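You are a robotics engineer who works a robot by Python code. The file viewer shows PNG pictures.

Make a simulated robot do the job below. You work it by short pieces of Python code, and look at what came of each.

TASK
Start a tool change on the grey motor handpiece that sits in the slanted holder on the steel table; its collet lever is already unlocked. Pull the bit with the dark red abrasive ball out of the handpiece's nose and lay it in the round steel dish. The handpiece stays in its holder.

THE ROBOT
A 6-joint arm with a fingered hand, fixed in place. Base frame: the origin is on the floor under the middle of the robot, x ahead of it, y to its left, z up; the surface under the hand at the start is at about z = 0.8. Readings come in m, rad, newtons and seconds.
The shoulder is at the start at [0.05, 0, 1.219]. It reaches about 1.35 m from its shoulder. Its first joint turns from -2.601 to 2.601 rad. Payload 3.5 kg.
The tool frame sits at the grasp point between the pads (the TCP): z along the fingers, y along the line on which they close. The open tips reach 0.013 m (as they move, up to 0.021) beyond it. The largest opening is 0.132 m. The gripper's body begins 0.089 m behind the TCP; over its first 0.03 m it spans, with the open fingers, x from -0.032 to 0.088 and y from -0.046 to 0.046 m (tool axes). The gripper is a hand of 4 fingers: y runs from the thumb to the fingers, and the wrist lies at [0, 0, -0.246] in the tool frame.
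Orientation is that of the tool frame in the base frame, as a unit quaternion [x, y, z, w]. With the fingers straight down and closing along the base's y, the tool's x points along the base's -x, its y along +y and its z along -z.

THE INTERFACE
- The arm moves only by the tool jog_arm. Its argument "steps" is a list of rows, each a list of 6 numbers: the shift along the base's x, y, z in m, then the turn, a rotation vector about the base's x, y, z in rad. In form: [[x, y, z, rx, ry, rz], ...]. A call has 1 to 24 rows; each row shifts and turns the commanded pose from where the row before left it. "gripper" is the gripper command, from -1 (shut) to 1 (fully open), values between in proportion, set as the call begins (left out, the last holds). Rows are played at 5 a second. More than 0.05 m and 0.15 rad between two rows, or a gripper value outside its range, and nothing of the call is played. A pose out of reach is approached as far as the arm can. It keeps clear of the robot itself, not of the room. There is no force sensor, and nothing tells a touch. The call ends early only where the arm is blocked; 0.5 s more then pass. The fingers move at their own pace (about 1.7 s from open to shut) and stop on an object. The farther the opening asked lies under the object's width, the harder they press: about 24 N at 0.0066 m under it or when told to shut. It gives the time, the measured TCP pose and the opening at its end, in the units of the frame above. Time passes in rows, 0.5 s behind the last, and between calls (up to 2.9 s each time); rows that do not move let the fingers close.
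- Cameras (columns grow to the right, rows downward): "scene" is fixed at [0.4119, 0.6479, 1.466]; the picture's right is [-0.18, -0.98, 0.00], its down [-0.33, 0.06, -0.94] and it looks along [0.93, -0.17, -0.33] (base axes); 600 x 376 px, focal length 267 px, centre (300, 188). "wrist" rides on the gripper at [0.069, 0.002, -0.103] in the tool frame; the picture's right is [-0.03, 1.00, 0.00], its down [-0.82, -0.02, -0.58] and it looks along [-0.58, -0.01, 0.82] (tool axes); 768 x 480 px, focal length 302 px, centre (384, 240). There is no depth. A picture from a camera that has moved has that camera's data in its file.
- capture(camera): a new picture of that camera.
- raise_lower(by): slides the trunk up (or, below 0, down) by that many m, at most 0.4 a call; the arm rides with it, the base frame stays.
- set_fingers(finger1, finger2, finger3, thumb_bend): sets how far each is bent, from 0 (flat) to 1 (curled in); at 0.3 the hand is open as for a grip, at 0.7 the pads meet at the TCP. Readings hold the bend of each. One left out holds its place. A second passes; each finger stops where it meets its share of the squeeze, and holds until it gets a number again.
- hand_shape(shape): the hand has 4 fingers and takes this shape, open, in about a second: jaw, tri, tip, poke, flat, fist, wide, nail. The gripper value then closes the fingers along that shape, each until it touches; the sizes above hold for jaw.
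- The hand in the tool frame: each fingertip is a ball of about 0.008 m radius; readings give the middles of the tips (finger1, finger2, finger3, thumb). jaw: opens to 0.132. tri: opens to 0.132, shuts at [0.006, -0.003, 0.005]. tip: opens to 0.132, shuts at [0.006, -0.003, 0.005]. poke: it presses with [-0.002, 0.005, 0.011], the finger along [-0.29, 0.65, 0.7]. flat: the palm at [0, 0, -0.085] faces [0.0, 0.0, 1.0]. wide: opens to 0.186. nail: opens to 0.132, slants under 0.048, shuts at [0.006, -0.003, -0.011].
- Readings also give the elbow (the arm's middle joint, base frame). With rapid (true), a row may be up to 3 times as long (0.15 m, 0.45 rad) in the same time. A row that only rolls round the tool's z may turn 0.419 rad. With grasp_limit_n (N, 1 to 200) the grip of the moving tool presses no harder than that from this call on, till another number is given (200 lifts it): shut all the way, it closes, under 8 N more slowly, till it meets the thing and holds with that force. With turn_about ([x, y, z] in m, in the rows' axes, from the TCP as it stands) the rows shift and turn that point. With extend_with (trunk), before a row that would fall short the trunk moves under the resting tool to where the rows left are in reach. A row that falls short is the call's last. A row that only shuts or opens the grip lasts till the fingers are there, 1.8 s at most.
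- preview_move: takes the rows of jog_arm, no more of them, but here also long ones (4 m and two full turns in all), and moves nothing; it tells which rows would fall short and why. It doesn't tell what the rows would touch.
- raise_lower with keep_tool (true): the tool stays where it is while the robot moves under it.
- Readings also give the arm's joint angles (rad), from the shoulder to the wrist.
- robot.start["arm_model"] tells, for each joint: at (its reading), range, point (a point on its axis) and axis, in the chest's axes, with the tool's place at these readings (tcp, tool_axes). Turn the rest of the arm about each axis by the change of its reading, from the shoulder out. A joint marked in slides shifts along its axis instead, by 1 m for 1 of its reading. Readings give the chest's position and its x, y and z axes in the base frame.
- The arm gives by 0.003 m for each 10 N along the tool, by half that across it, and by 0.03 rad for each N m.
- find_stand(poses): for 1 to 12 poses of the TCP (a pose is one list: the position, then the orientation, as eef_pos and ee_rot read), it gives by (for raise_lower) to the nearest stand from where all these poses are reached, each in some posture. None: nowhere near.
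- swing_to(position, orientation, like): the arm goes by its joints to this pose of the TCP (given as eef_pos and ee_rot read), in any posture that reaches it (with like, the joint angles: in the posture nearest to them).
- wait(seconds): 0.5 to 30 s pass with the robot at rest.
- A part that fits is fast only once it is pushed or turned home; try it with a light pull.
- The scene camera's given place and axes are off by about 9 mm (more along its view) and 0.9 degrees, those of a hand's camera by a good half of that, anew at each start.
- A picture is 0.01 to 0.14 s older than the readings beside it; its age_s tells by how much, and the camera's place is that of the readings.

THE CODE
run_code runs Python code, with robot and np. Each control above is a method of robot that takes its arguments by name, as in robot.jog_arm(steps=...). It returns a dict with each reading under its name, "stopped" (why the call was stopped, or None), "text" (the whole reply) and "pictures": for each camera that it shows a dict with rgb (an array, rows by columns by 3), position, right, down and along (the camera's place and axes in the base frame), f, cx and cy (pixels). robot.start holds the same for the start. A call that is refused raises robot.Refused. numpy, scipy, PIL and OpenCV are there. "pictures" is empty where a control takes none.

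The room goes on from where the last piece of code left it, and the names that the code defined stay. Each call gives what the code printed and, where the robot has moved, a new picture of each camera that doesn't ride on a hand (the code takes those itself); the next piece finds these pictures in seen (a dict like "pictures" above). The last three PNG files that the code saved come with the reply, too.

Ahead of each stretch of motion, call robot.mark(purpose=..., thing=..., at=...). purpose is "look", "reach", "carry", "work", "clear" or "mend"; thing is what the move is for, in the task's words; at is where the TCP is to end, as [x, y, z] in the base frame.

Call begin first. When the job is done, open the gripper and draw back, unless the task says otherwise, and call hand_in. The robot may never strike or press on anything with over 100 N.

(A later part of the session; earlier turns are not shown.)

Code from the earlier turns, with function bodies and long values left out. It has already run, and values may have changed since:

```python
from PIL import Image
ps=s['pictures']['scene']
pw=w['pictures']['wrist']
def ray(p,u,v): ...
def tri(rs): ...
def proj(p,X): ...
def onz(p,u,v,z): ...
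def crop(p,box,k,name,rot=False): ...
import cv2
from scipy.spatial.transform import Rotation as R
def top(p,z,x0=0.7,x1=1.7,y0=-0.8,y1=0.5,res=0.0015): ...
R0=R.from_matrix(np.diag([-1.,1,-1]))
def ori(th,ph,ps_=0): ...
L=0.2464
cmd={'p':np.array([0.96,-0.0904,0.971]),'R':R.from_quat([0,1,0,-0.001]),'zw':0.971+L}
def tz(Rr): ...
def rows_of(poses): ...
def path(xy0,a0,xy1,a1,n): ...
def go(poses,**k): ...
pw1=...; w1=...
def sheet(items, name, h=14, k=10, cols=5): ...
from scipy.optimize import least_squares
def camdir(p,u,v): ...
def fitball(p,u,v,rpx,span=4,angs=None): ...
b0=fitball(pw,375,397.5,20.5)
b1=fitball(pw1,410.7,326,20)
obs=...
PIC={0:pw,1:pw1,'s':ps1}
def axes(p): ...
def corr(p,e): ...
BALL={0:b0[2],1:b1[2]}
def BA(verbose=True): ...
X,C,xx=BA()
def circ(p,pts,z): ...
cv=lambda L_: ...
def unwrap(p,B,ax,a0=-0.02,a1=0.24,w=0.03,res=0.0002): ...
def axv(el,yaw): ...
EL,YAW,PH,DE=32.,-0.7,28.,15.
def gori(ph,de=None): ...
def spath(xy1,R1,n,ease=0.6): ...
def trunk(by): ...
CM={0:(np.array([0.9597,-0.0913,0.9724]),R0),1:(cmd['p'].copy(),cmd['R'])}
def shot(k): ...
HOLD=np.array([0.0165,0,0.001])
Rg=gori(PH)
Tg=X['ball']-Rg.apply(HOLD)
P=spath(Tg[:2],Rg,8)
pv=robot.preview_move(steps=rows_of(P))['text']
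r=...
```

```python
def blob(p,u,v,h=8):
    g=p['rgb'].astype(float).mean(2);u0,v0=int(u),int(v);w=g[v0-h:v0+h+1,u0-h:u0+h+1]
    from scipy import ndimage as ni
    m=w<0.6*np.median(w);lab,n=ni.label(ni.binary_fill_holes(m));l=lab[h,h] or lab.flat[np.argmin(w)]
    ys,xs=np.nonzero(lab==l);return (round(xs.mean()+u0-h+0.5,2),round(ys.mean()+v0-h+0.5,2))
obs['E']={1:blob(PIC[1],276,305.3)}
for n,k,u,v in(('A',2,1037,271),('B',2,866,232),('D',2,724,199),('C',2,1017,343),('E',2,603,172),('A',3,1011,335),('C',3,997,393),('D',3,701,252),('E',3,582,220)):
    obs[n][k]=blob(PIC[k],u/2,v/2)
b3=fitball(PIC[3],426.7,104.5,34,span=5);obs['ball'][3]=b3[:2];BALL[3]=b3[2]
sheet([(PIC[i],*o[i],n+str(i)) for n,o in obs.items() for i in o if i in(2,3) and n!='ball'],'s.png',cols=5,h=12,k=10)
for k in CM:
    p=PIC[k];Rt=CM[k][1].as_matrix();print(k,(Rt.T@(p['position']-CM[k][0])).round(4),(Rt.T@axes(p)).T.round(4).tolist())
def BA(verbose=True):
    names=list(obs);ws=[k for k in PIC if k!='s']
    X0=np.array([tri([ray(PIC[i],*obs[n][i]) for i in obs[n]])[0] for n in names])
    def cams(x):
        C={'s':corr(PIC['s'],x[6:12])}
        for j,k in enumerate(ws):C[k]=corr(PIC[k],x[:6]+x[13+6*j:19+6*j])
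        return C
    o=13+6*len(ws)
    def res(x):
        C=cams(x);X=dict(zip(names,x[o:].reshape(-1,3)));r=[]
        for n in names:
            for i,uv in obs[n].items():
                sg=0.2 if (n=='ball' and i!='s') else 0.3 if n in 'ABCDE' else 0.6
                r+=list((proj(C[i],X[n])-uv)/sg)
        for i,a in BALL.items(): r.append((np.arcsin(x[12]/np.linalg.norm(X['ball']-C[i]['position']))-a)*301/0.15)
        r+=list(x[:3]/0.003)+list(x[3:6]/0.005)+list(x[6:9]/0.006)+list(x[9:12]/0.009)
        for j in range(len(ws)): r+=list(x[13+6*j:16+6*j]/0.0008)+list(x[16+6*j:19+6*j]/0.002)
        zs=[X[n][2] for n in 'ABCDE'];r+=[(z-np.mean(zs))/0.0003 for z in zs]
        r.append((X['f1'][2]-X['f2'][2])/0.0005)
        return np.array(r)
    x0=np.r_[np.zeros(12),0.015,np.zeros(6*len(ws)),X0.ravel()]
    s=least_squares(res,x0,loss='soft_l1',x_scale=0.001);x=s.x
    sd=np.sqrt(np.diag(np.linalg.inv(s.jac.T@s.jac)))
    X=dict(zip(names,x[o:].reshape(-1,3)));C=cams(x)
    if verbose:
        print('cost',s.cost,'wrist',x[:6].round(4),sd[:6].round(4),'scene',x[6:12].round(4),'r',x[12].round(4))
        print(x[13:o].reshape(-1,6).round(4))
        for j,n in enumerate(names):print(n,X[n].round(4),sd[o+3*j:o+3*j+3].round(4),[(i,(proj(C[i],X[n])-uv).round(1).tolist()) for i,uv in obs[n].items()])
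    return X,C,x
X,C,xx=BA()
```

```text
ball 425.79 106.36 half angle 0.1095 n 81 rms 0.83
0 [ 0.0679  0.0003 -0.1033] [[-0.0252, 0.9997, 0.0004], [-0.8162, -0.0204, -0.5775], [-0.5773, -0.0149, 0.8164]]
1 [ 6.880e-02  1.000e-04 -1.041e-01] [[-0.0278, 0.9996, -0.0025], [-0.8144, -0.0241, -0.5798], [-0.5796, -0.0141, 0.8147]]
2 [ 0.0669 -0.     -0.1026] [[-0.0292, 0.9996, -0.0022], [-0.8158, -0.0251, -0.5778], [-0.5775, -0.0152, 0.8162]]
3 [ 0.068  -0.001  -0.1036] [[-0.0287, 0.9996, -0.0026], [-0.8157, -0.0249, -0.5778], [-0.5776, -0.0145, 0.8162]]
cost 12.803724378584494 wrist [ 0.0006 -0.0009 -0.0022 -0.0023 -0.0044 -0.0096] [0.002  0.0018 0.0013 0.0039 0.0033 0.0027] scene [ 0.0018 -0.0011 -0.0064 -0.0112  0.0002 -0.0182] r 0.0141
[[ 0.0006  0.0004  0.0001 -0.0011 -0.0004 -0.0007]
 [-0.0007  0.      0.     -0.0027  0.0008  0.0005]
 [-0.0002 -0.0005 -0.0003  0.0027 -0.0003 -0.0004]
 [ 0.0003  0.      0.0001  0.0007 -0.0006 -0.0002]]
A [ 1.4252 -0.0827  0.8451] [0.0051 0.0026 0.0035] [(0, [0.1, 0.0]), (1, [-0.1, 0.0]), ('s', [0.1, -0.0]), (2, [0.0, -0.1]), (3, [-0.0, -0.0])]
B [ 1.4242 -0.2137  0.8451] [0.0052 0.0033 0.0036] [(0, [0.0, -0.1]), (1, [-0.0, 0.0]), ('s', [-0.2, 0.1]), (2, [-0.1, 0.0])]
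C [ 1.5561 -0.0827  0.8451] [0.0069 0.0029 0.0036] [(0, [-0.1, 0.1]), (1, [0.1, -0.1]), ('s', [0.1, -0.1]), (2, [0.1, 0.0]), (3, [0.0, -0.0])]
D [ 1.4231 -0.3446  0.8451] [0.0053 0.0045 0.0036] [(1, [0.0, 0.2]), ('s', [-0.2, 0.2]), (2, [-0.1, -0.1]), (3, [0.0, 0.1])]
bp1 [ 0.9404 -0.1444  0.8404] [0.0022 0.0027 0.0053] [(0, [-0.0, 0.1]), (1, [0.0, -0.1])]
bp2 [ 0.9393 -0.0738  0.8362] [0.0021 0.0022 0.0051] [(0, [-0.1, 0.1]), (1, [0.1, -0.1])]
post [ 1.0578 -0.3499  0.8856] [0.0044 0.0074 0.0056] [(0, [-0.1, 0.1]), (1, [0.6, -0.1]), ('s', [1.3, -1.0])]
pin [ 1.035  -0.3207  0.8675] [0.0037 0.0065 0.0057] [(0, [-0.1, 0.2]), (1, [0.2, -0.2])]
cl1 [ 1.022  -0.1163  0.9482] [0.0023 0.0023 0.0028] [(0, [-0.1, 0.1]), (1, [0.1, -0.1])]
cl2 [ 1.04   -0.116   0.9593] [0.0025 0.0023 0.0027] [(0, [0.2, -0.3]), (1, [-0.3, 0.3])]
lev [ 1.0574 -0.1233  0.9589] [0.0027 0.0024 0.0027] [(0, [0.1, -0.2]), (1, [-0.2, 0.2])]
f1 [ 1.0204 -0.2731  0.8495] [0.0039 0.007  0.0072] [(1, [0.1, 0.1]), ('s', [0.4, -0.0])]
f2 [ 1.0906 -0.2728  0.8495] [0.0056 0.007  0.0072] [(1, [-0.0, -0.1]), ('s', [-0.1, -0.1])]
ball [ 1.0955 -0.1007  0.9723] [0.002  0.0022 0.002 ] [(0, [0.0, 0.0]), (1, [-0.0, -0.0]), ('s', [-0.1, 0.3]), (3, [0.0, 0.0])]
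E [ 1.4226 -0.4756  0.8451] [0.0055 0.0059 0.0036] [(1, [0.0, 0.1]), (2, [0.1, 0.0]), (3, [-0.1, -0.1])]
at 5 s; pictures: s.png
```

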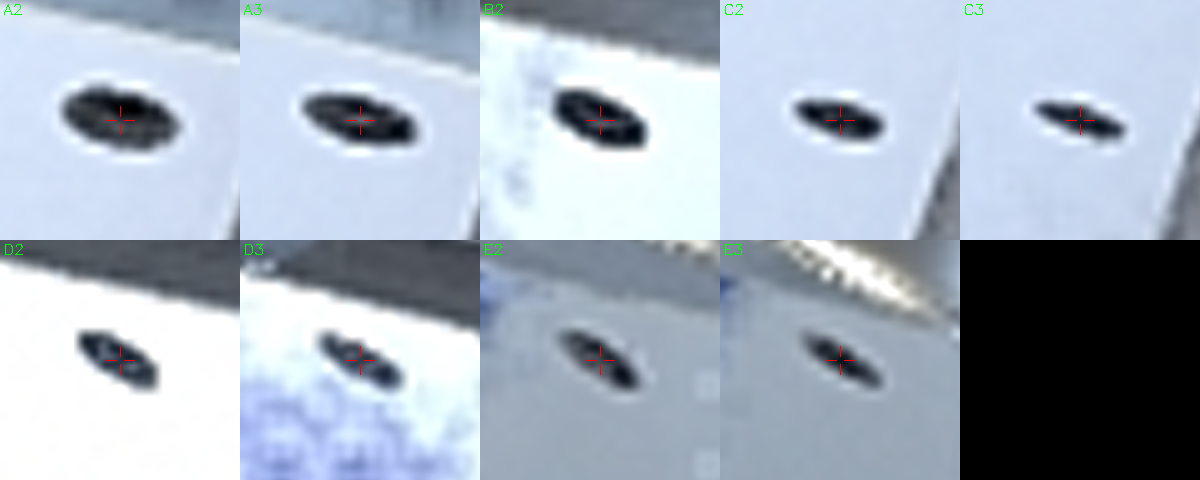

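```python
HC={'position':np.array([0.0688,0.0015,-0.1033]),'right':np.array([-0.0252,0.9997,0.0004]),'down':np.array([-0.8162,-0.0204,-0.5775]),'along':np.array([-0.5773,-0.0149,0.8164]),'f':301.5,'cx':384.,'cy':240.}
HC2=corr(HC,xx[:6])
def sph(p,c,rad,n=60):
    d=np.array(c)-p['position'];D=np.linalg.norm(d);d/=D;a=np.arcsin(rad/D);e1=np.cross(d,[0.3,0.1,1]);e1/=np.linalg.norm(e1);e2=np.cross(d,e1)
    return np.array([proj(p,p['position']+np.cos(a)*d+np.sin(a)*(np.cos(t)*e1+np.sin(t)*e2)) for t in np.linspace(0,2*np.pi,n)])
def over(pic,box,k,curves,gam=0.55):
    im=Image.fromarray(pic['rgb']).crop(box);im=np.array(im.resize((im.width*k,im.height*k),Image.BICUBIC));im=(255*(im/255.)**gam).astype('u1')
    for c,col in curves:
        for q in c: cv2.circle(im,tuple(int(round(a)) for a in (q-np.array(box[:2]))*k-0.5),1,col,-1)
    return im
tips=r['fingertips']
cur=[(sph(HC,t,0.008),(255,0,0)) for t in tips]+[(sph(HC2,t,0.008),(0,255,0)) for t in tips]
Image.fromarray(np.hstack([over(PIC[0],(140,160,270,300),6,cur),over(PIC[0],(520,160,650,300),6,cur)])).save('s.png')
c=camdir(PIC[3],*b3[:2])*xx[12]/np.sin(b3[2])
for H in(HC,HC2):print('ball in tool',H['position']+axes(H)@c)
print('by cmd',cmd['R'].inv().apply(X['ball']-cmd['p']),'by meas',R.from_quat(r['ee_rot']).inv().apply(X['ball']-r['eef_pos']))
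```

```text
ball in tool [0.04314462 0.01704501 0.02232229]
ball in tool [0.04491951 0.01671511 0.02116676]
by cmd [0.04393023 0.01471313 0.02099417] by meas [0.04552732 0.01629471 0.02193228]
at 5 s; pictures: s.png
```

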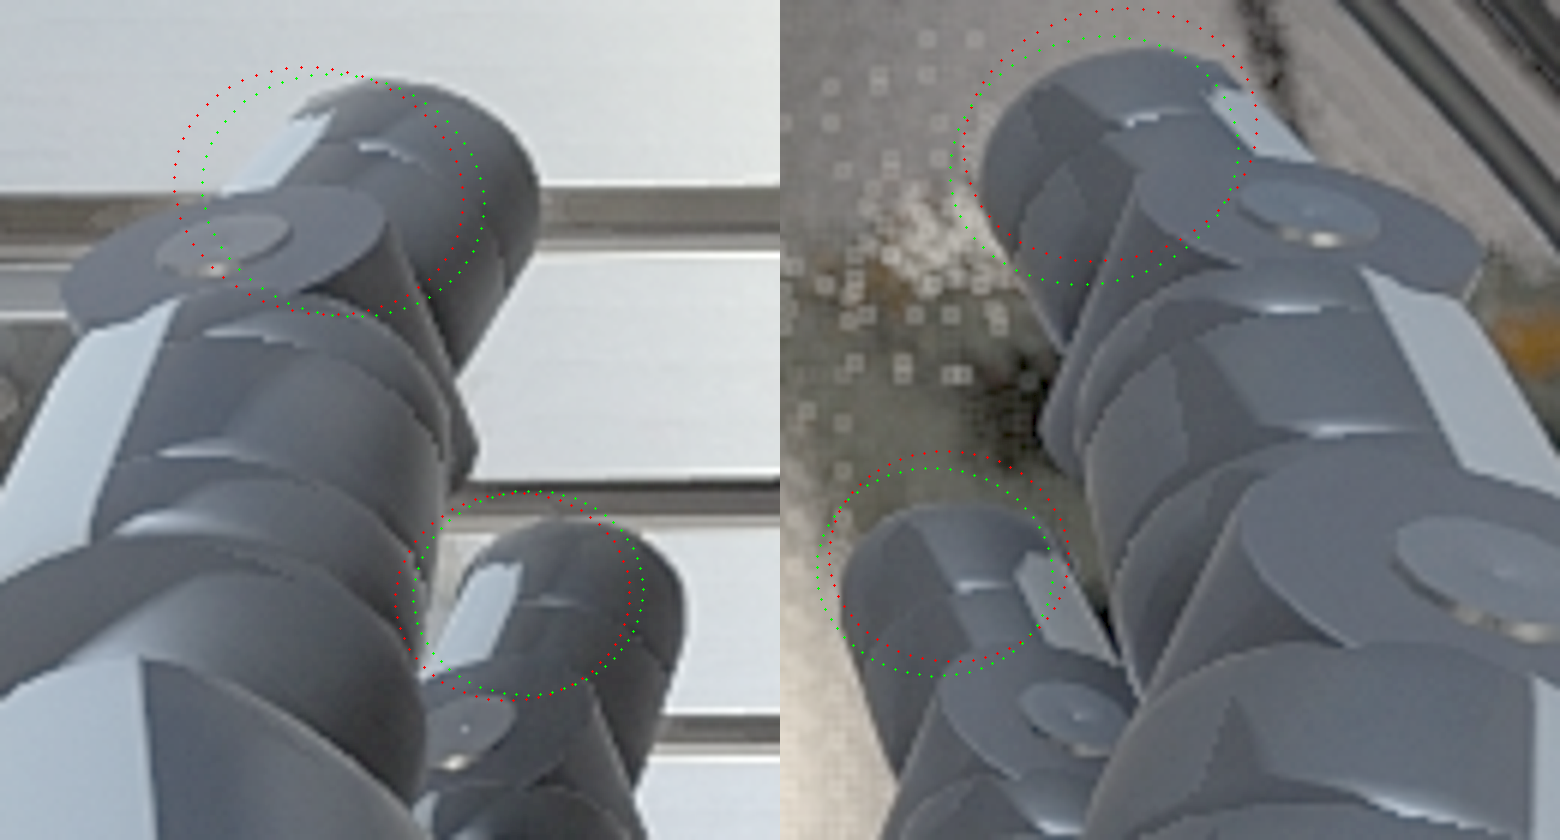

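```python
lp=lambda L_:[(140+a/6,160+b/6) for a,b in L_];rp=lambda L_:[(520+(a-780)/6,160+b/6) for a,b in L_]
sil={(1,-1):lp([(350,82),(400,79),(450,90),(500,120),(530,160),(540,200)]),(-1,-1):lp([(520,527),(570,519),(620,527),(660,555),(683,600)]),
(1,1):rp([(983,170),(1000,120),(1040,82),(1090,57),(1150,46),(1200,54)]),(-1,1):rp([(843,570),(865,535),(905,510),(955,503),(1000,511)])}
disc={(1,-1):lp([(222,243)])[0],(-1,-1):lp([(465,730)])[0],(1,1):rp([(1310,210)])[0],(-1,1):rp([(1078,715)])[0]}
def resH(x):
    H=corr(HC,x[:6]);rr=[]
    for (sx,sy),pts in sil.items():
        c=np.array([0.0175*sx,(0.074+x[8])*sy,0.005+x[7]])-H['position'];D=np.linalg.norm(c)
        for u,v in pts: rr.append((np.arccos(ray(H,u,v)[1]@c/D)-np.arcsin(x[6]/D))*301/0.7)
        rr+=list((proj(H,[0.0175*sx+x[9],x[10]*sy,x[11]])-disc[(sx,sy)])/0.7)
    rr+=list((x[:3]-xx[:3])/0.0022)+list((x[3:6]-xx[3:6])/0.004)+[(x[6]-0.008)/0.0007,x[7]/0.0007,x[8]/0.0007,(x[9]-0.009)/0.002]
    return np.array(rr)
s=least_squares(resH,np.r_[xx[:6],0.008,0,0,0.009,0.075,-0.015],x_scale=0.001);print(s.cost,s.x.round(4),np.sqrt(np.diag(np.linalg.inv(s.jac.T@s.jac))).round(4))
H3=corr(HC,s.x[:6]);print(H3['position'])
def balltool(b,rad=0.014):return H3['position']+axes(H3)@(camdir(H3,*b[:2])*rad/np.sin(b[2]))
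bt=balltool(b3);print('ball in tool',bt,'move needed',cmd['R'].apply(bt-HOLD))
for k,b in((0,b0),(1,b1),(3,b3)):print(k,CM[k][0]+CM[k][1].apply(balltool(b)))
cur=[(sph(H3,t,0.008),(0,255,0)) for t in tips]
Image.fromarray(np.hstack([over(PIC[0],(140,160,270,300),6,cur),over(PIC[0],(520,160,650,300),6,cur)])).save('s.png')
Image.fromarray(over(PIC[3],(370,0,490,160),7,[(sph(H3,bt,0.014,90),(0,255,0))])).save('t.png')
Image.fromarray(np.vstack([unwrap(C[i],X['ball'],axv(32,-0.7)) for i in(0,1,3)]+[unwrap(C['s'],X['ball'],axv(32,-0.7))])).save('w.png')
```

```text
15.127722310070752 [-0.0016 -0.0024  0.0009 -0.002  -0.0059 -0.0109  0.0083 -0.0003 -0.0022
  0.0094  0.0667 -0.0174] [0.0005 0.0007 0.0008 0.0034 0.0032 0.001  0.0003 0.0007 0.0004 0.0006
 0.0005 0.0011]
[ 7.02733357e-02 -4.74149607e-05 -1.01233482e-01]
ball in tool [0.04469551 0.0141146  0.02349698] move needed [-0.0010793  -0.00115225 -0.03870181]
0 [ 1.09336234 -0.10237923  0.96920952]
1 [ 1.09412609 -0.10321059  0.96874242]
3 [ 1.09645676 -0.10243945  0.97055966]
at 5 s; pictures: s.png, t.png, w.png
```

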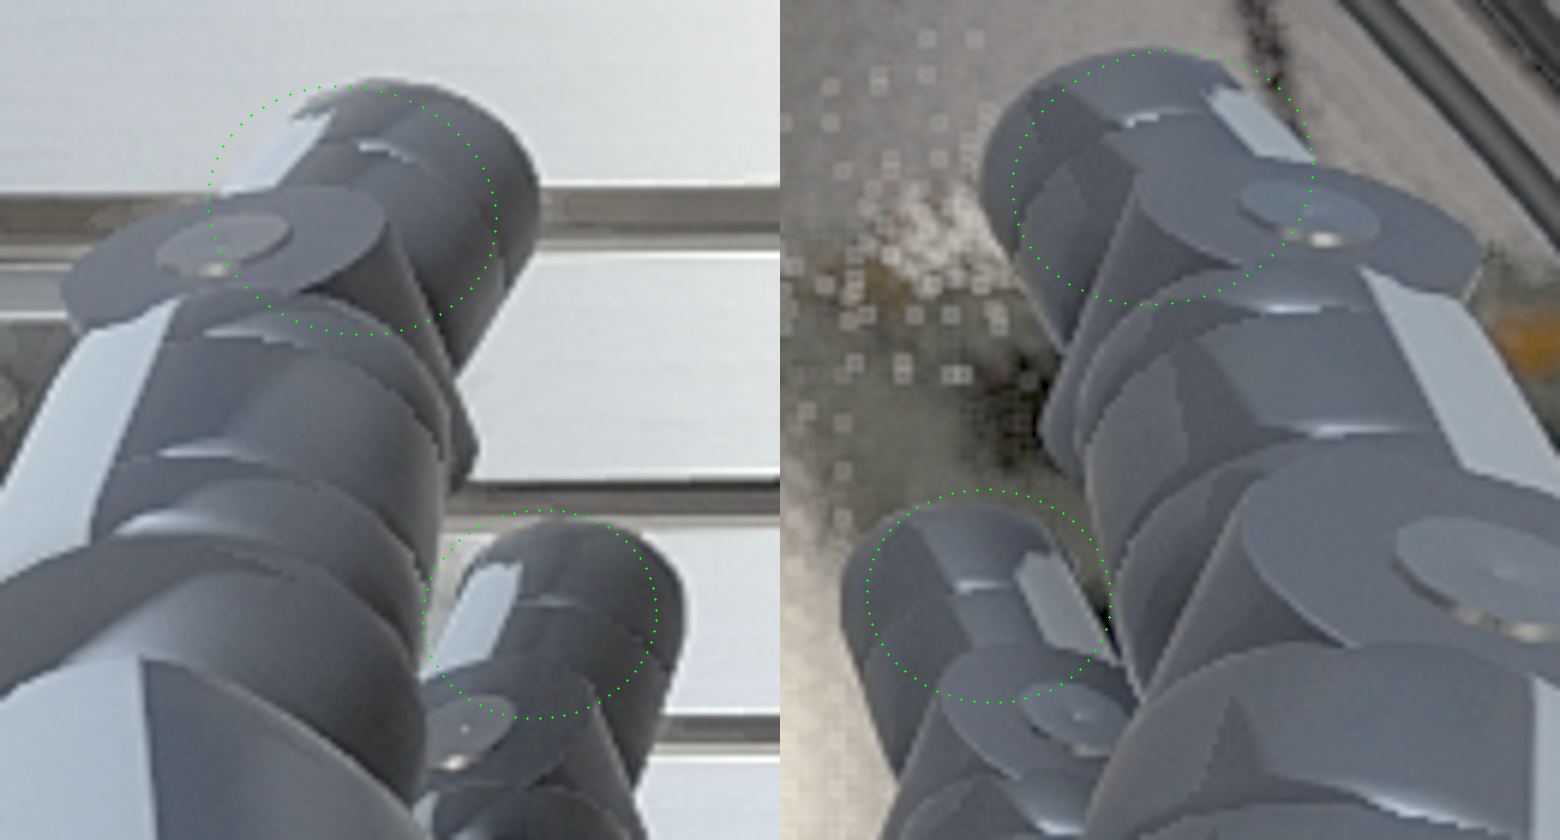

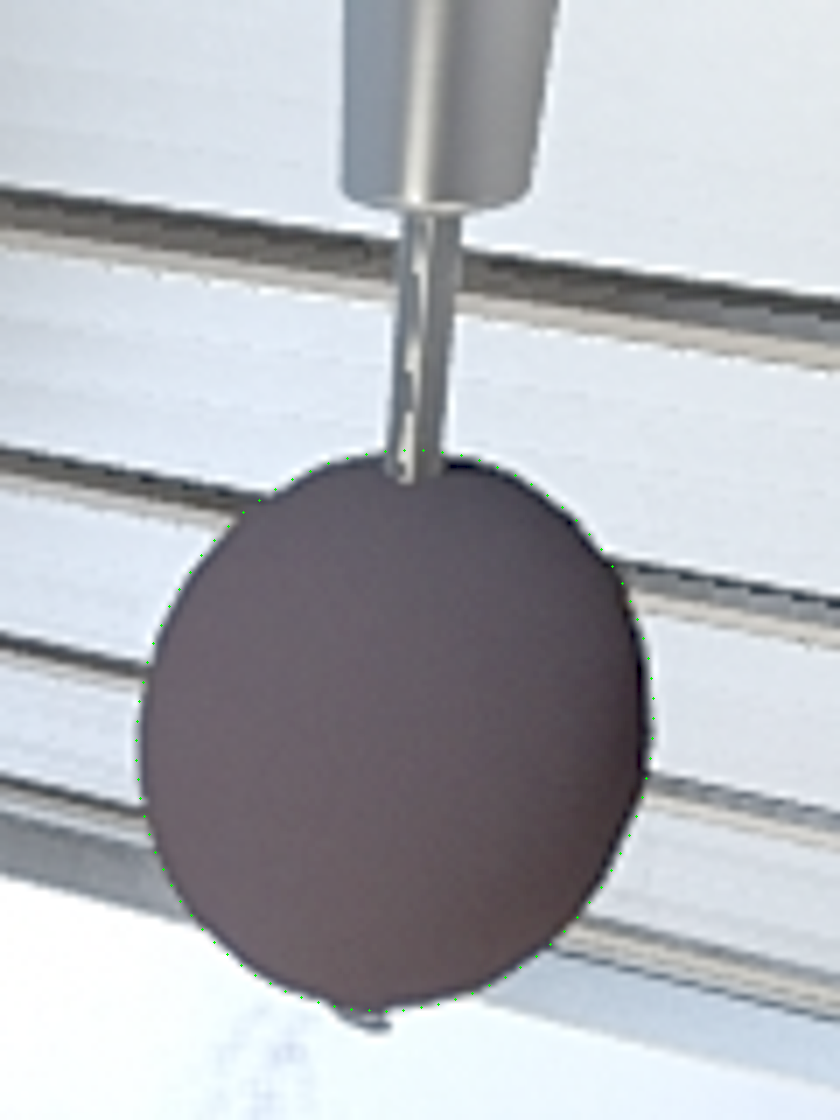

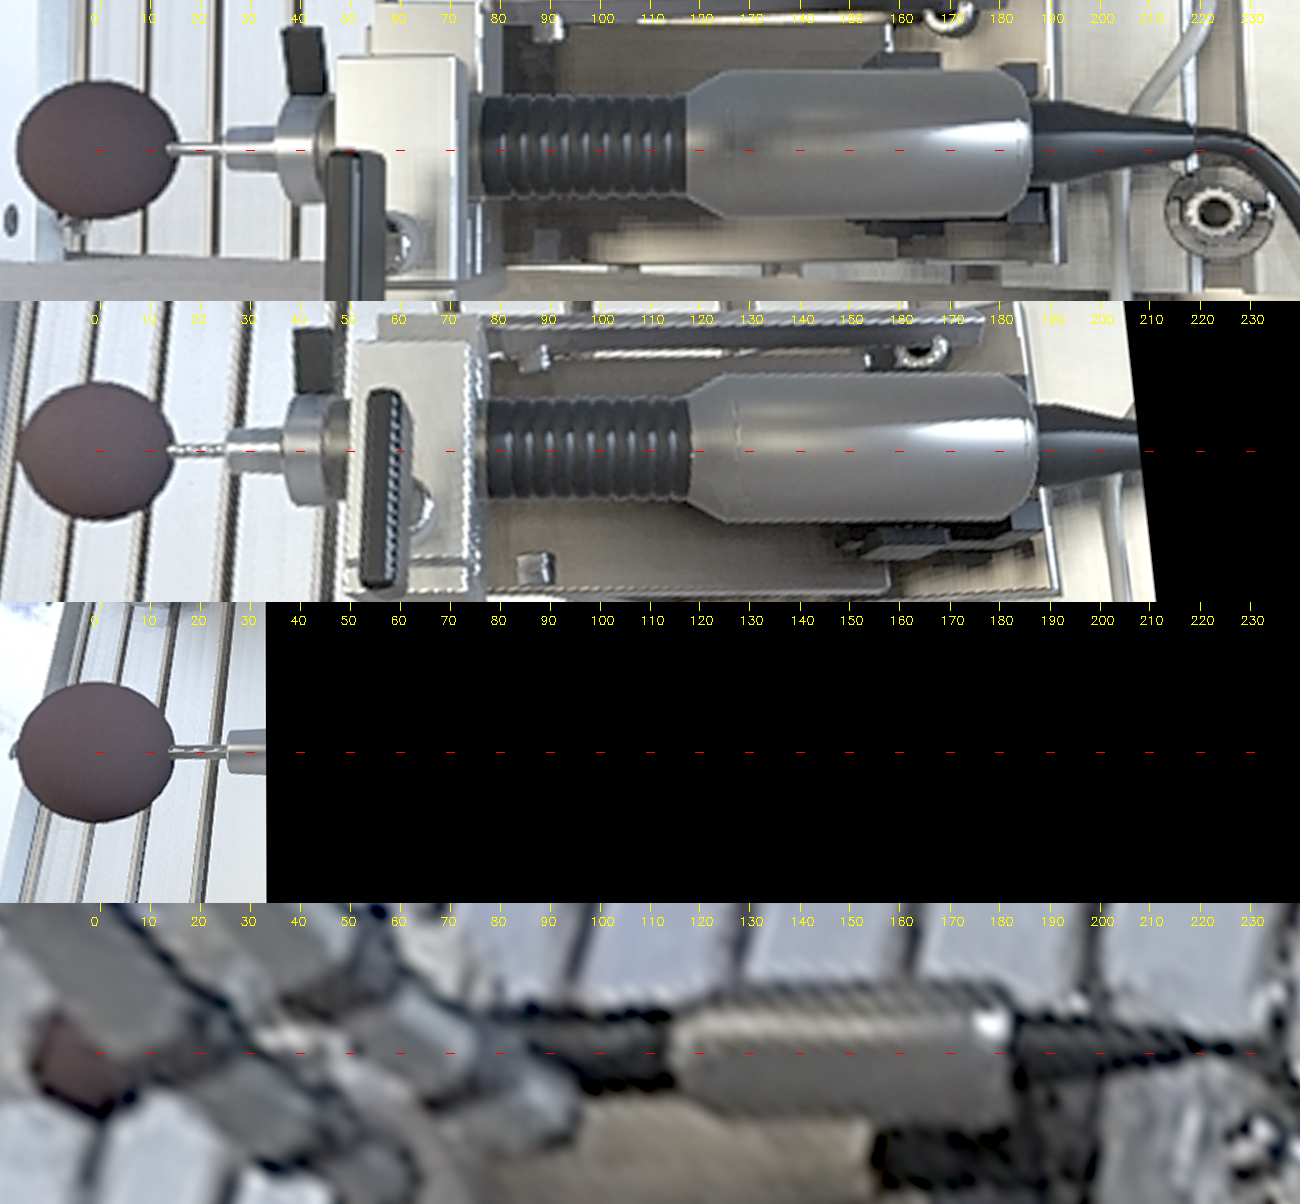

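```python
HOLD=np.array([0.017,0,0.003]);bt=np.array([0.0446,0.0143,0.0225])
d=cmd['R'].apply(bt-HOLD);print(d);Tg=cmd['p']+d
gv=lambda w:float(2*w/0.132-1)
robot.mark(purpose='reach',thing='bit with the dark red abrasive ball',at=[float(a) for a in Tg])
P=[(cmd['p']+np.array([d[0],d[1],0])*s,cmd['R']) for s in(0.4,0.8,1)]
r=go(P,gripper=gv(0.056))
r=trunk(d[2]);p4=shot(4)
Image.fromarray(p4['rgb']).resize((1536,960),Image.LANCZOS).save('w.png')
u,v=proj(H3,HOLD);b4=fitball(p4,u,v,36,span=7);bt=balltool(b4);print('ball in tool',bt)
Image.fromarray(over(p4,(250,80,550,320),5,[(sph(H3,bt,0.014,90),(0,255,0))]+[(sph(H3,t,0.008),(255,0,0)) for t in r['fingertips']])).save('t.png')
crop(robot.capture(camera='scene')['pictures']['scene'],(440,200,560,310),9,'s.png')
```

```text
[-0.00261016  0.00046169 -0.03659882]
time_s: 6.0
eef_pos: [1.107, -0.0992, 1.0233]
ee_rot: [0.042, 0.889, -0.24, 0.387]
grip_width: 0.0871
shape: jaw
bend: [0.47, 0.47, 0.47, 0.41]
fingertips: [[0.0173, 0.0451, 0.006], [-0.0184, 0.0466, 0.0058], [-0.0176, -0.0458, 0.0057], [0.0174, -0.0529, 0.0059]]
joint angles: [-0.016, 0.0, 0.18, 0.234, -0.677, -0.85, -1.196]
elbow: [0.8424, 0.0121, 1.1648]
joints allow a turn about the tool's z of: [4.189, -1.745]
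trunk travel left (down, up): [-0.832, 0.138]
chest position: [-0.0004, 0.0005, 1.167]
chest axes: [[1.0, 0.0, 0.0], [0.0, 1.0, 0.0], [0.0, 0.0, 1.0]]
cmd [ 1.1058 -0.0985  1.0215] rot err [ 0.0031 -0.0038  0.0005]
time_s: 7.4
eef_pos: [1.1061, -0.0993, 0.9874]
ee_rot: [0.042, 0.89, -0.24, 0.386]
grip_width: 0.055
shape: jaw
bend: [0.53, 0.53, 0.53, 0.53]
fingertips: [[0.0178, 0.0351, 0.0054], [-0.0183, 0.0351, 0.0045], [-0.0178, -0.035, 0.0051], [0.0182, -0.036, 0.0056]]
joint angles: [-0.016, 0.0, 0.18, 0.234, -0.677, -0.85, -1.197]
elbow: [0.8412, 0.0098, 1.1299]
trunk travel left (down, up): [-0.796, 0.174]
chest position: [-0.0009, 0.0002, 1.1301]
chest axes: [[1.0, 0.0, 0.0001], [0.0, 1.0, 0.0], [-0.0001, 0.0, 1.0]]
cmd [ 1.1058 -0.0985  0.9849]
ball 390.23 192.92 half angle 0.11895 n 87 rms 0.19
ball in tool [0.01761431 0.00010062 0.00433573]
at 7 s; pictures: scene, w.png, t.png, s.png
```

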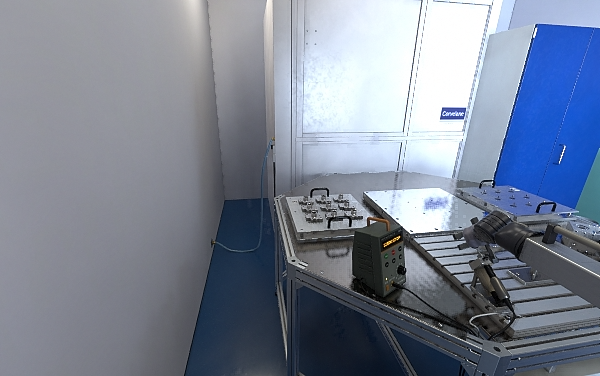

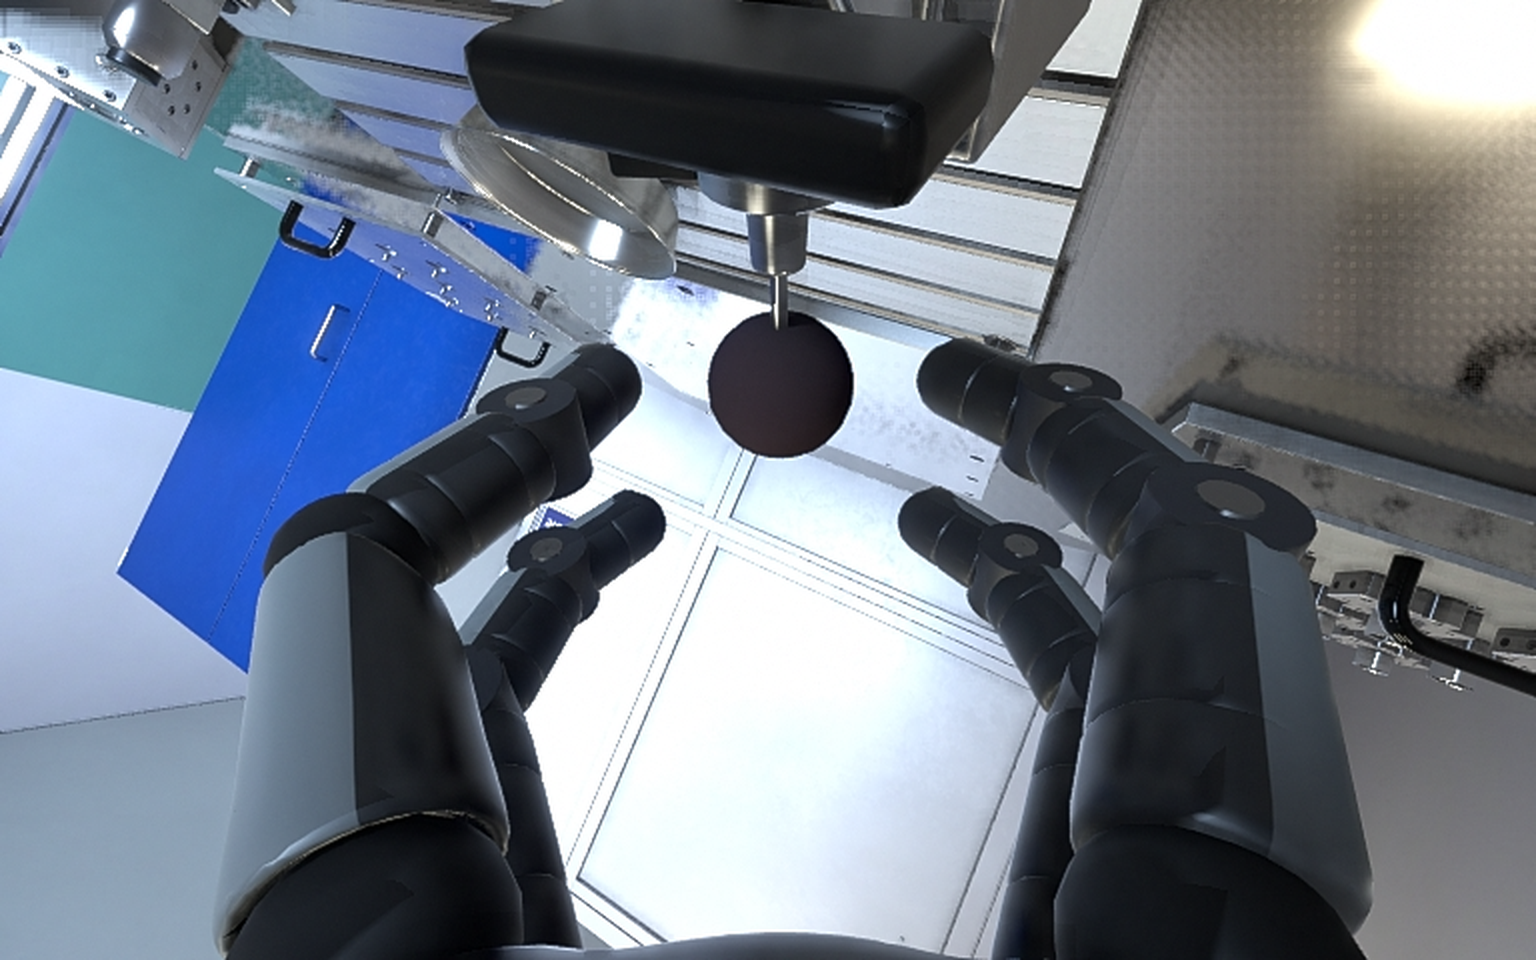

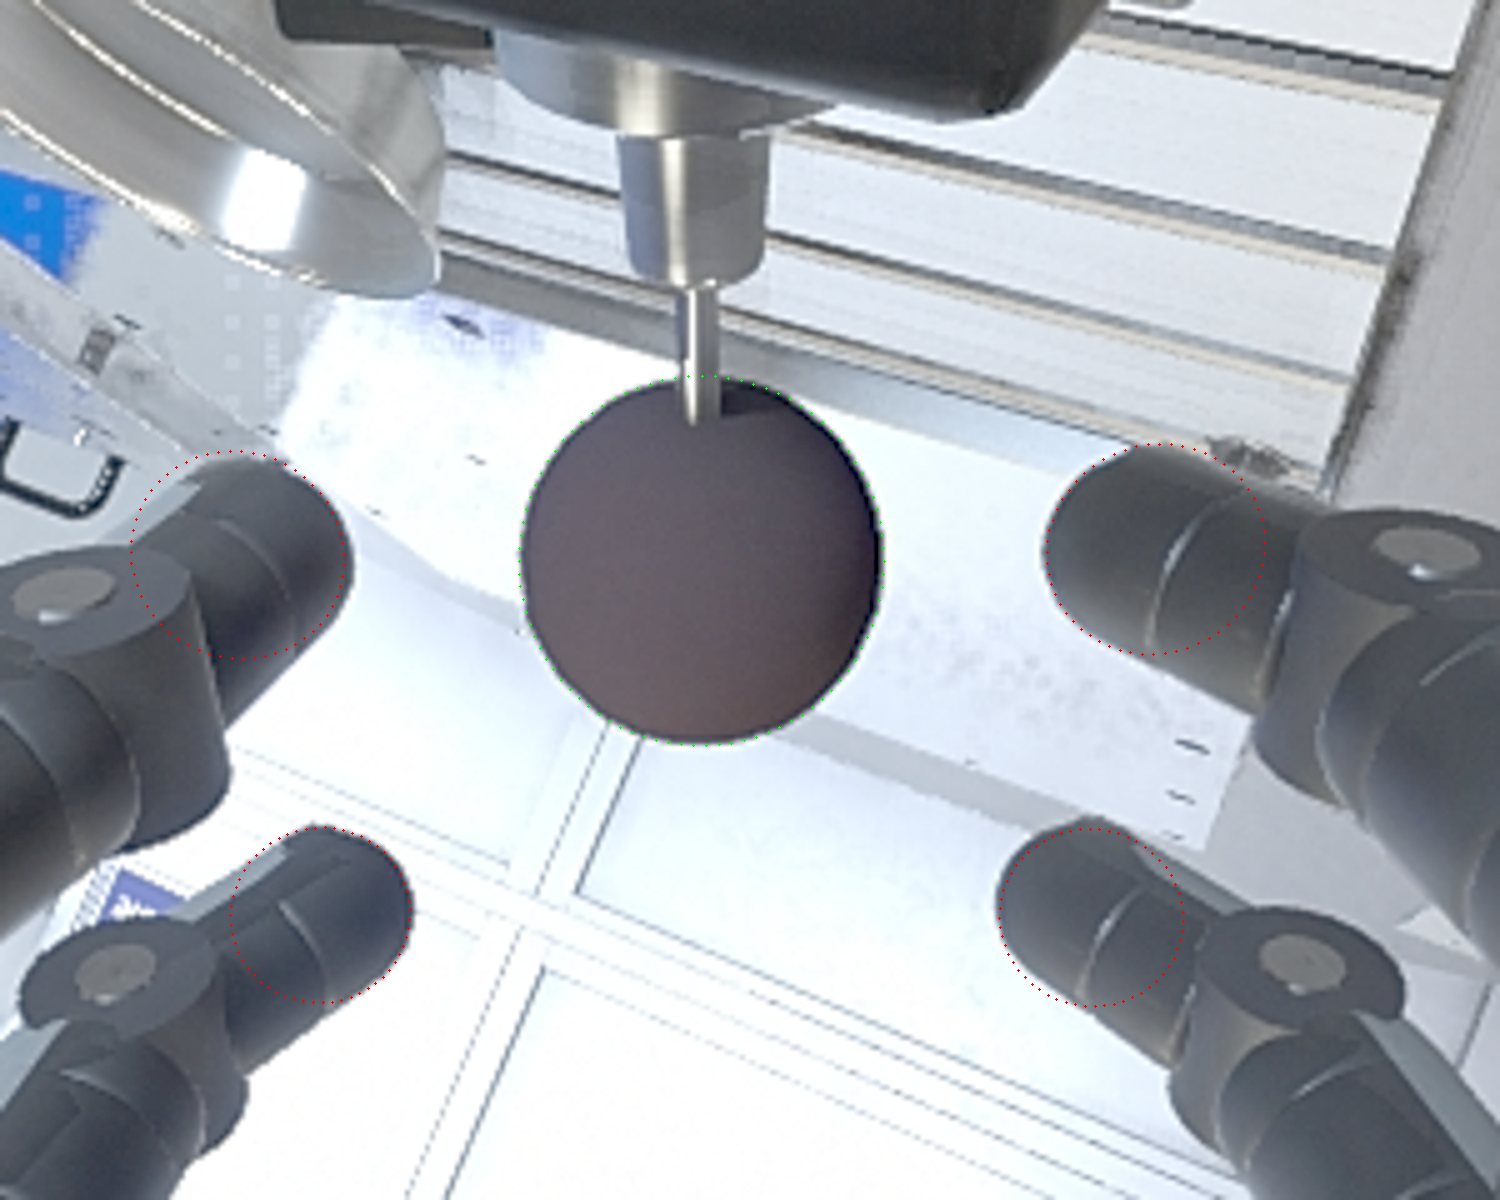

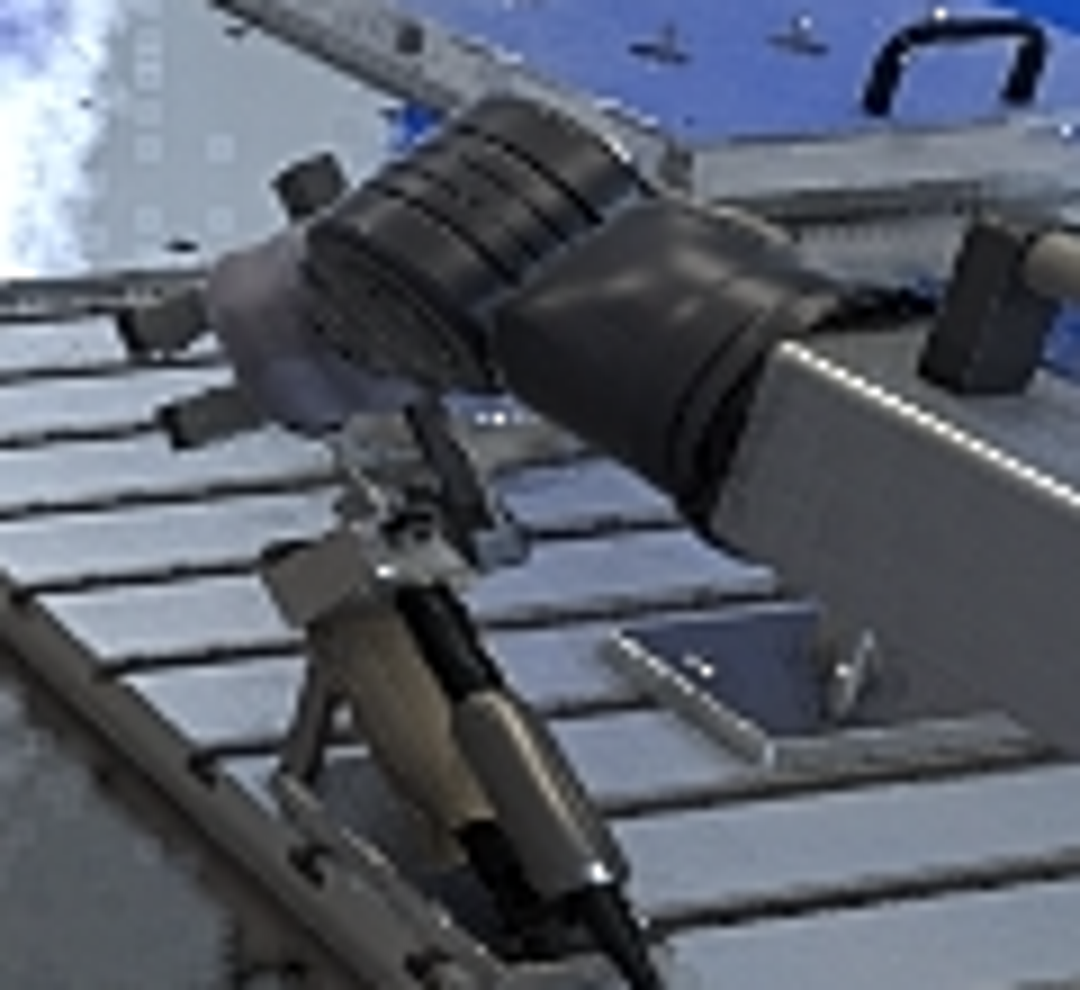

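```python
r=robot.jog_arm(steps=[[0,0,0,0,0,0]],gripper=gv(0.018),grasp_limit_n=20);print(r['text'])
def look(k,name='t.png',rpx=36,box=(250,60,550,320)):
    p=shot(k);u,v=proj(H3,HOLD);b=fitball(p,u,v,rpx,span=6);bt=balltool(b);print('ball in tool',bt.round(4))
    Image.fromarray(over(p,box,4,[(sph(H3,bt,0.014,60),(0,255,0))]+[(sph(H3,t,0.008,30),(255,0,0)) for t in r['fingertips']])).save(name)
    return p,bt
p5,bt=look(5)
```

```text
time_s: 8.7
eef_pos: [1.1081, -0.1008, 0.9863]
ee_rot: [0.042, 0.89, -0.24, 0.386]
grip_width: 0.0227
shape: jaw
bend: [0.63, 0.73, 0.73, 0.62]
fingertips: [[0.0183, 0.0189, 0.0036], [-0.0177, 0.0042, 0.0001], [-0.018, -0.0049, -0.0001], [0.0189, -0.0188, 0.0041]]
joint angles: [-0.014, 0.0, 0.18, 0.234, -0.677, -0.85, -1.197]
elbow: [0.8412, 0.0098, 1.1299]
joints allow a turn about the tool's z of: [4.189, -1.745]
trunk travel left (down, up): [-0.796, 0.174]
chest position: [-0.0005, 0.0, 1.1301]
chest axes: [[1.0, 0.0, -0.0003], [0.0, 1.0, 0.0002], [0.0003, -0.0002, 1.0]]
ball 391.09 193.84 half angle 0.12013 n 64 rms 0.19
ball in tool [0.0178 0.0004 0.0031]
at 9 s; pictures: scene, t.png
```

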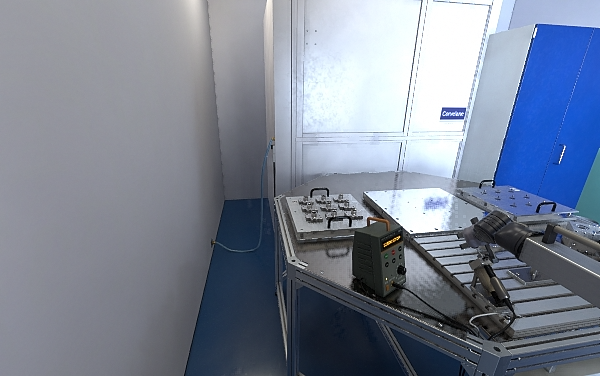

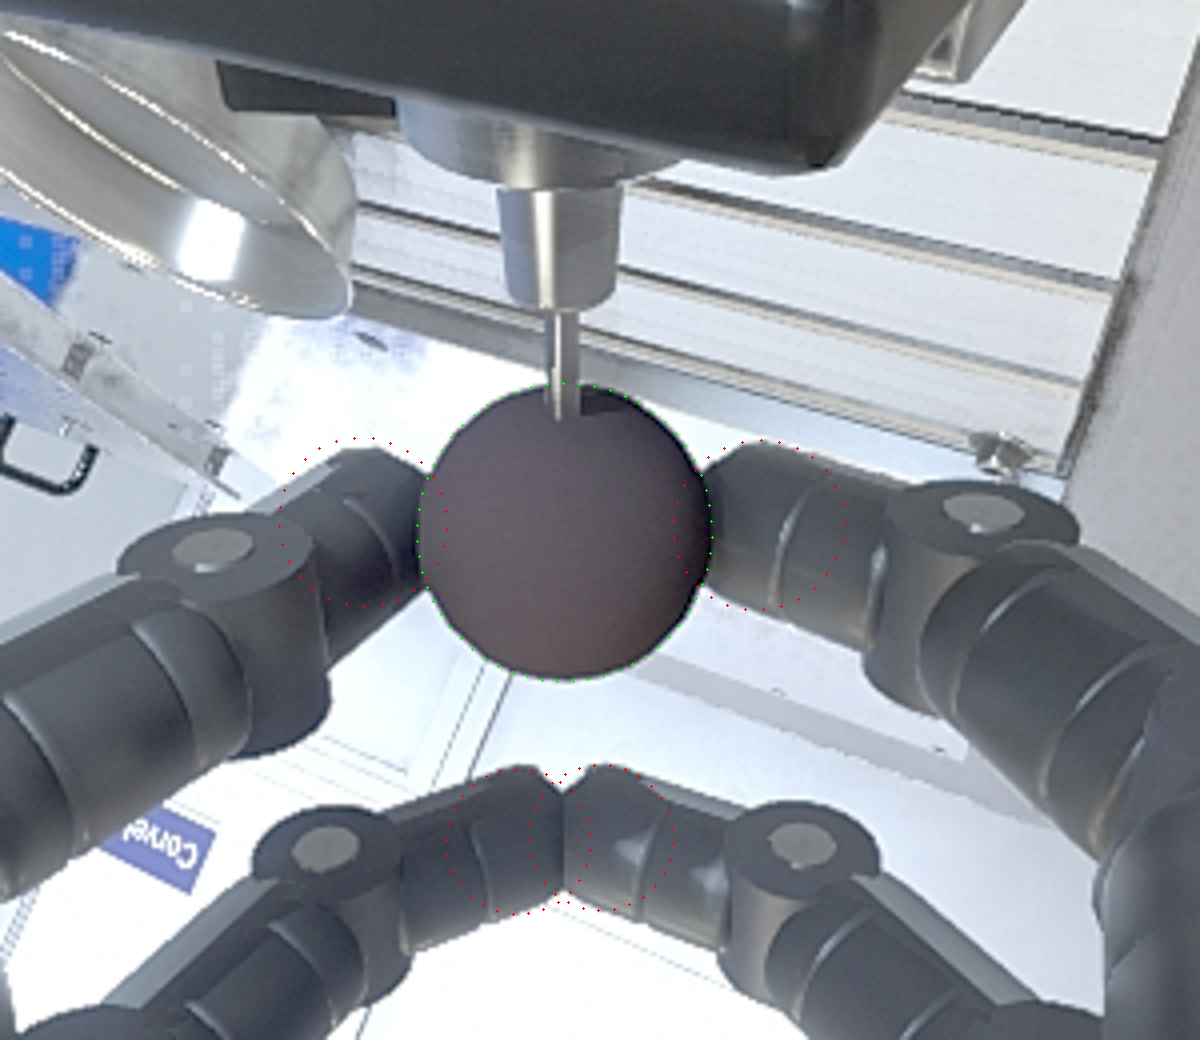

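```python
from scipy.optimize import brentq
HOLD=np.array([0.0178,0.0003,0.0037]);AX=axv(32,-0.1)
B0=cmd['p']+cmd['R'].apply(HOLD);Rg0=cmd['R'];print(B0)
def pullpose(s):
    def f(al):
        Rr=R.from_rotvec(-al*AX)*Rg0;return (B0+s*AX-Rr.apply(HOLD))[2]-tz(Rr)
    al=brentq(f,-0.2,0.8);Rr=R.from_rotvec(-al*AX)*Rg0
    return B0+s*AX-Rr.apply(HOLD),Rr
print(robot.preview_move(steps=rows_of([pullpose(s) for s in np.linspace(0.003,0.054,18)]))['text'])
P=[pullpose(s) for s in(0.001,0.003,0.005,0.0075,0.010,0.0125,0.014)]
robot.mark(purpose='work',thing='bit with the dark red abrasive ball',at=[float(a) for a in pullpose(0.045)[0]])
r=go(P);p6,bt=look(6,box=(250,20,550,320))
```

```text
[ 1.09589223 -0.10195485  0.97004334]
every row is in reach
fingertips at the last pose, as now bent (base frame): [[1.15, -0.089, 0.989], [1.168, -0.091, 1.023], [1.165, -0.099, 1.029], [1.136, -0.118, 1.01]]
time_s: 10.6
eef_pos: [1.1178, -0.0992, 0.9948]
ee_rot: [0.045, 0.881, -0.274, 0.383]
grip_width: 0.0187
shape: jaw
bend: [0.66, 0.68, 0.68, 0.64]
fingertips: [[0.0177, 0.0147, 0.0059], [-0.018, 0.0134, 0.0031], [-0.0183, -0.0128, 0.0029], [0.0181, -0.0157, 0.0039]]
joint angles: [-0.031, 0.0, 0.187, 0.243, -0.77, -0.885, -1.15]
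elbow: [0.8597, 0.0235, 1.1325]
joints allow a turn about the tool's z of: [4.014, -1.745]
trunk travel left (down, up): [-0.796, 0.174]
chest position: [-0.0008, 0.0002, 1.1301]
chest axes: [[1.0, 0.0, 0.0], [0.0, 1.0, 0.0], [0.0, 0.0, 1.0]]
cmd [ 1.1178 -0.098   0.9921] rot err [ 0.001  -0.0015  0.0037]
ball 390.55 188.75 half angle 0.14702 n 9 rms 1.3
ball in tool [ 0.0288  0.0002 -0.0151]
at 11 s; pictures: scene, t.png
```

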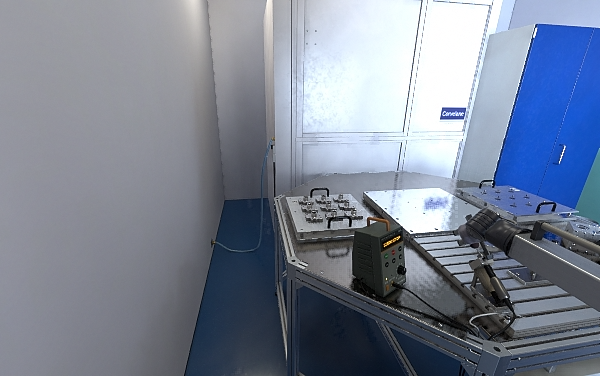

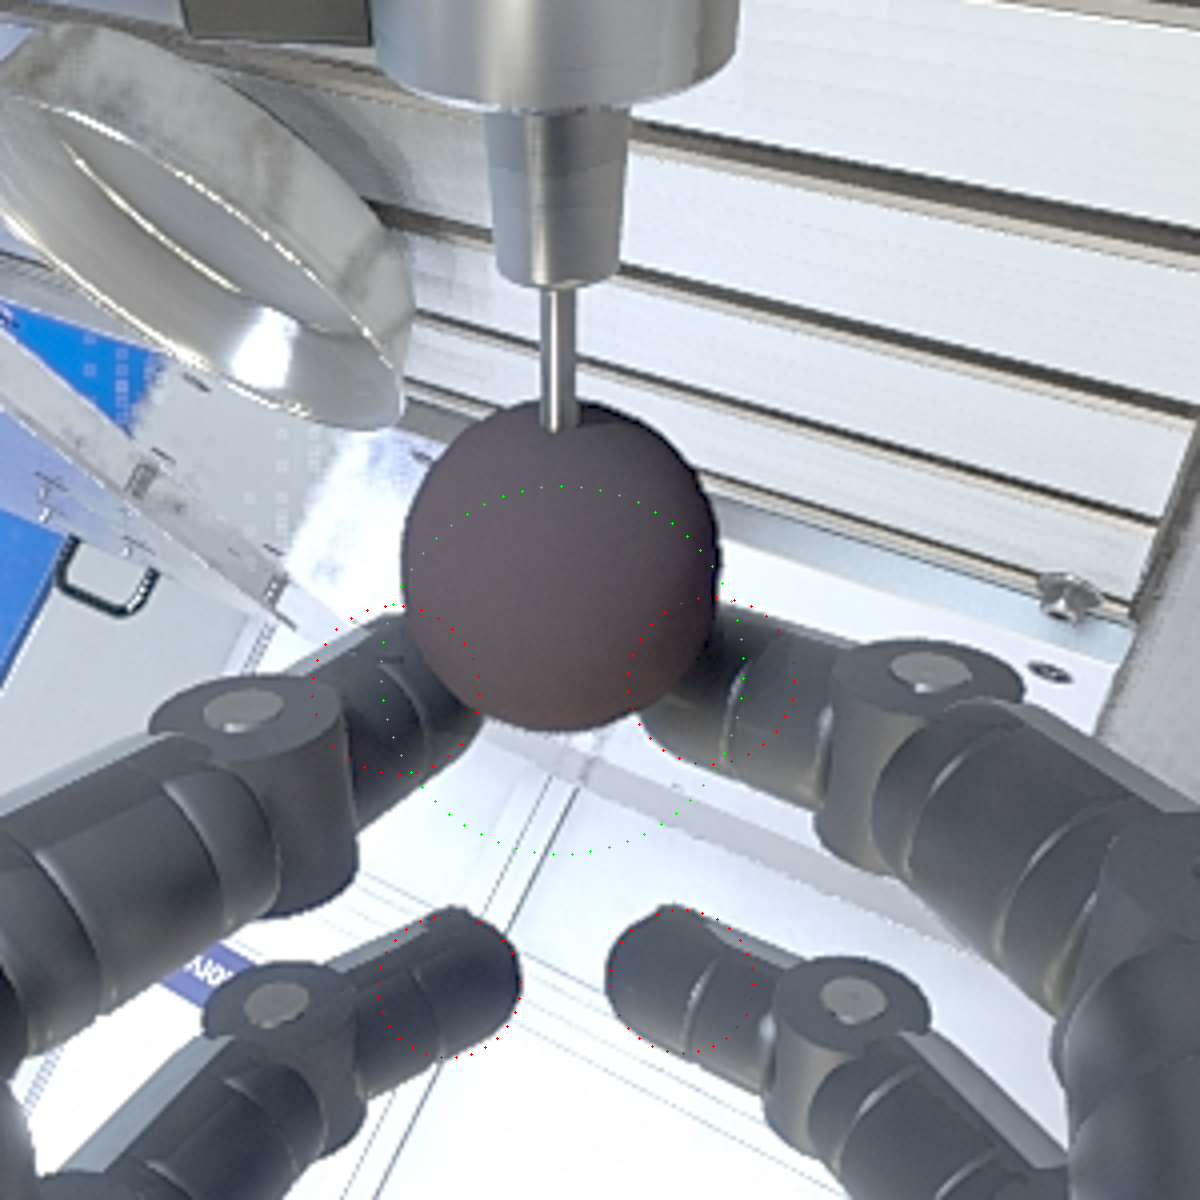

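```python
b6=fitball(p6,390.3,161.5,39.5,span=4);bt6=balltool(b6);print(bt6,'base',cmd['p']+cmd['R'].apply(bt6),'before',B0)
def hcam(k):
    p,Rr=CM[k];q=dict(PIC[k]);q['position']=p+Rr.apply(H3['position'])
    for n in('right','down','along'):q[n]=Rr.apply(H3[n])
    return q
Image.fromarray(np.vstack([unwrap(hcam(k),B0,AX,a0=-0.025,a1=0.06,w=0.017,res=0.0001) for k in(4,5,6)])).save('t.png')
Image.fromarray(p6['rgb']).resize((1536,960),Image.LANCZOS).save('w.png')
```

```text
ball 390.11 162.83 half angle 0.12945 n 60 rms 0.39
[ 3.13541360e-02  1.43731861e-04 -1.18079315e-06] base [ 1.09577988 -0.10192639  0.9701277 ] before [ 1.09589223 -0.10195485  0.97004334]
at 11 s; pictures: t.png, w.png
```

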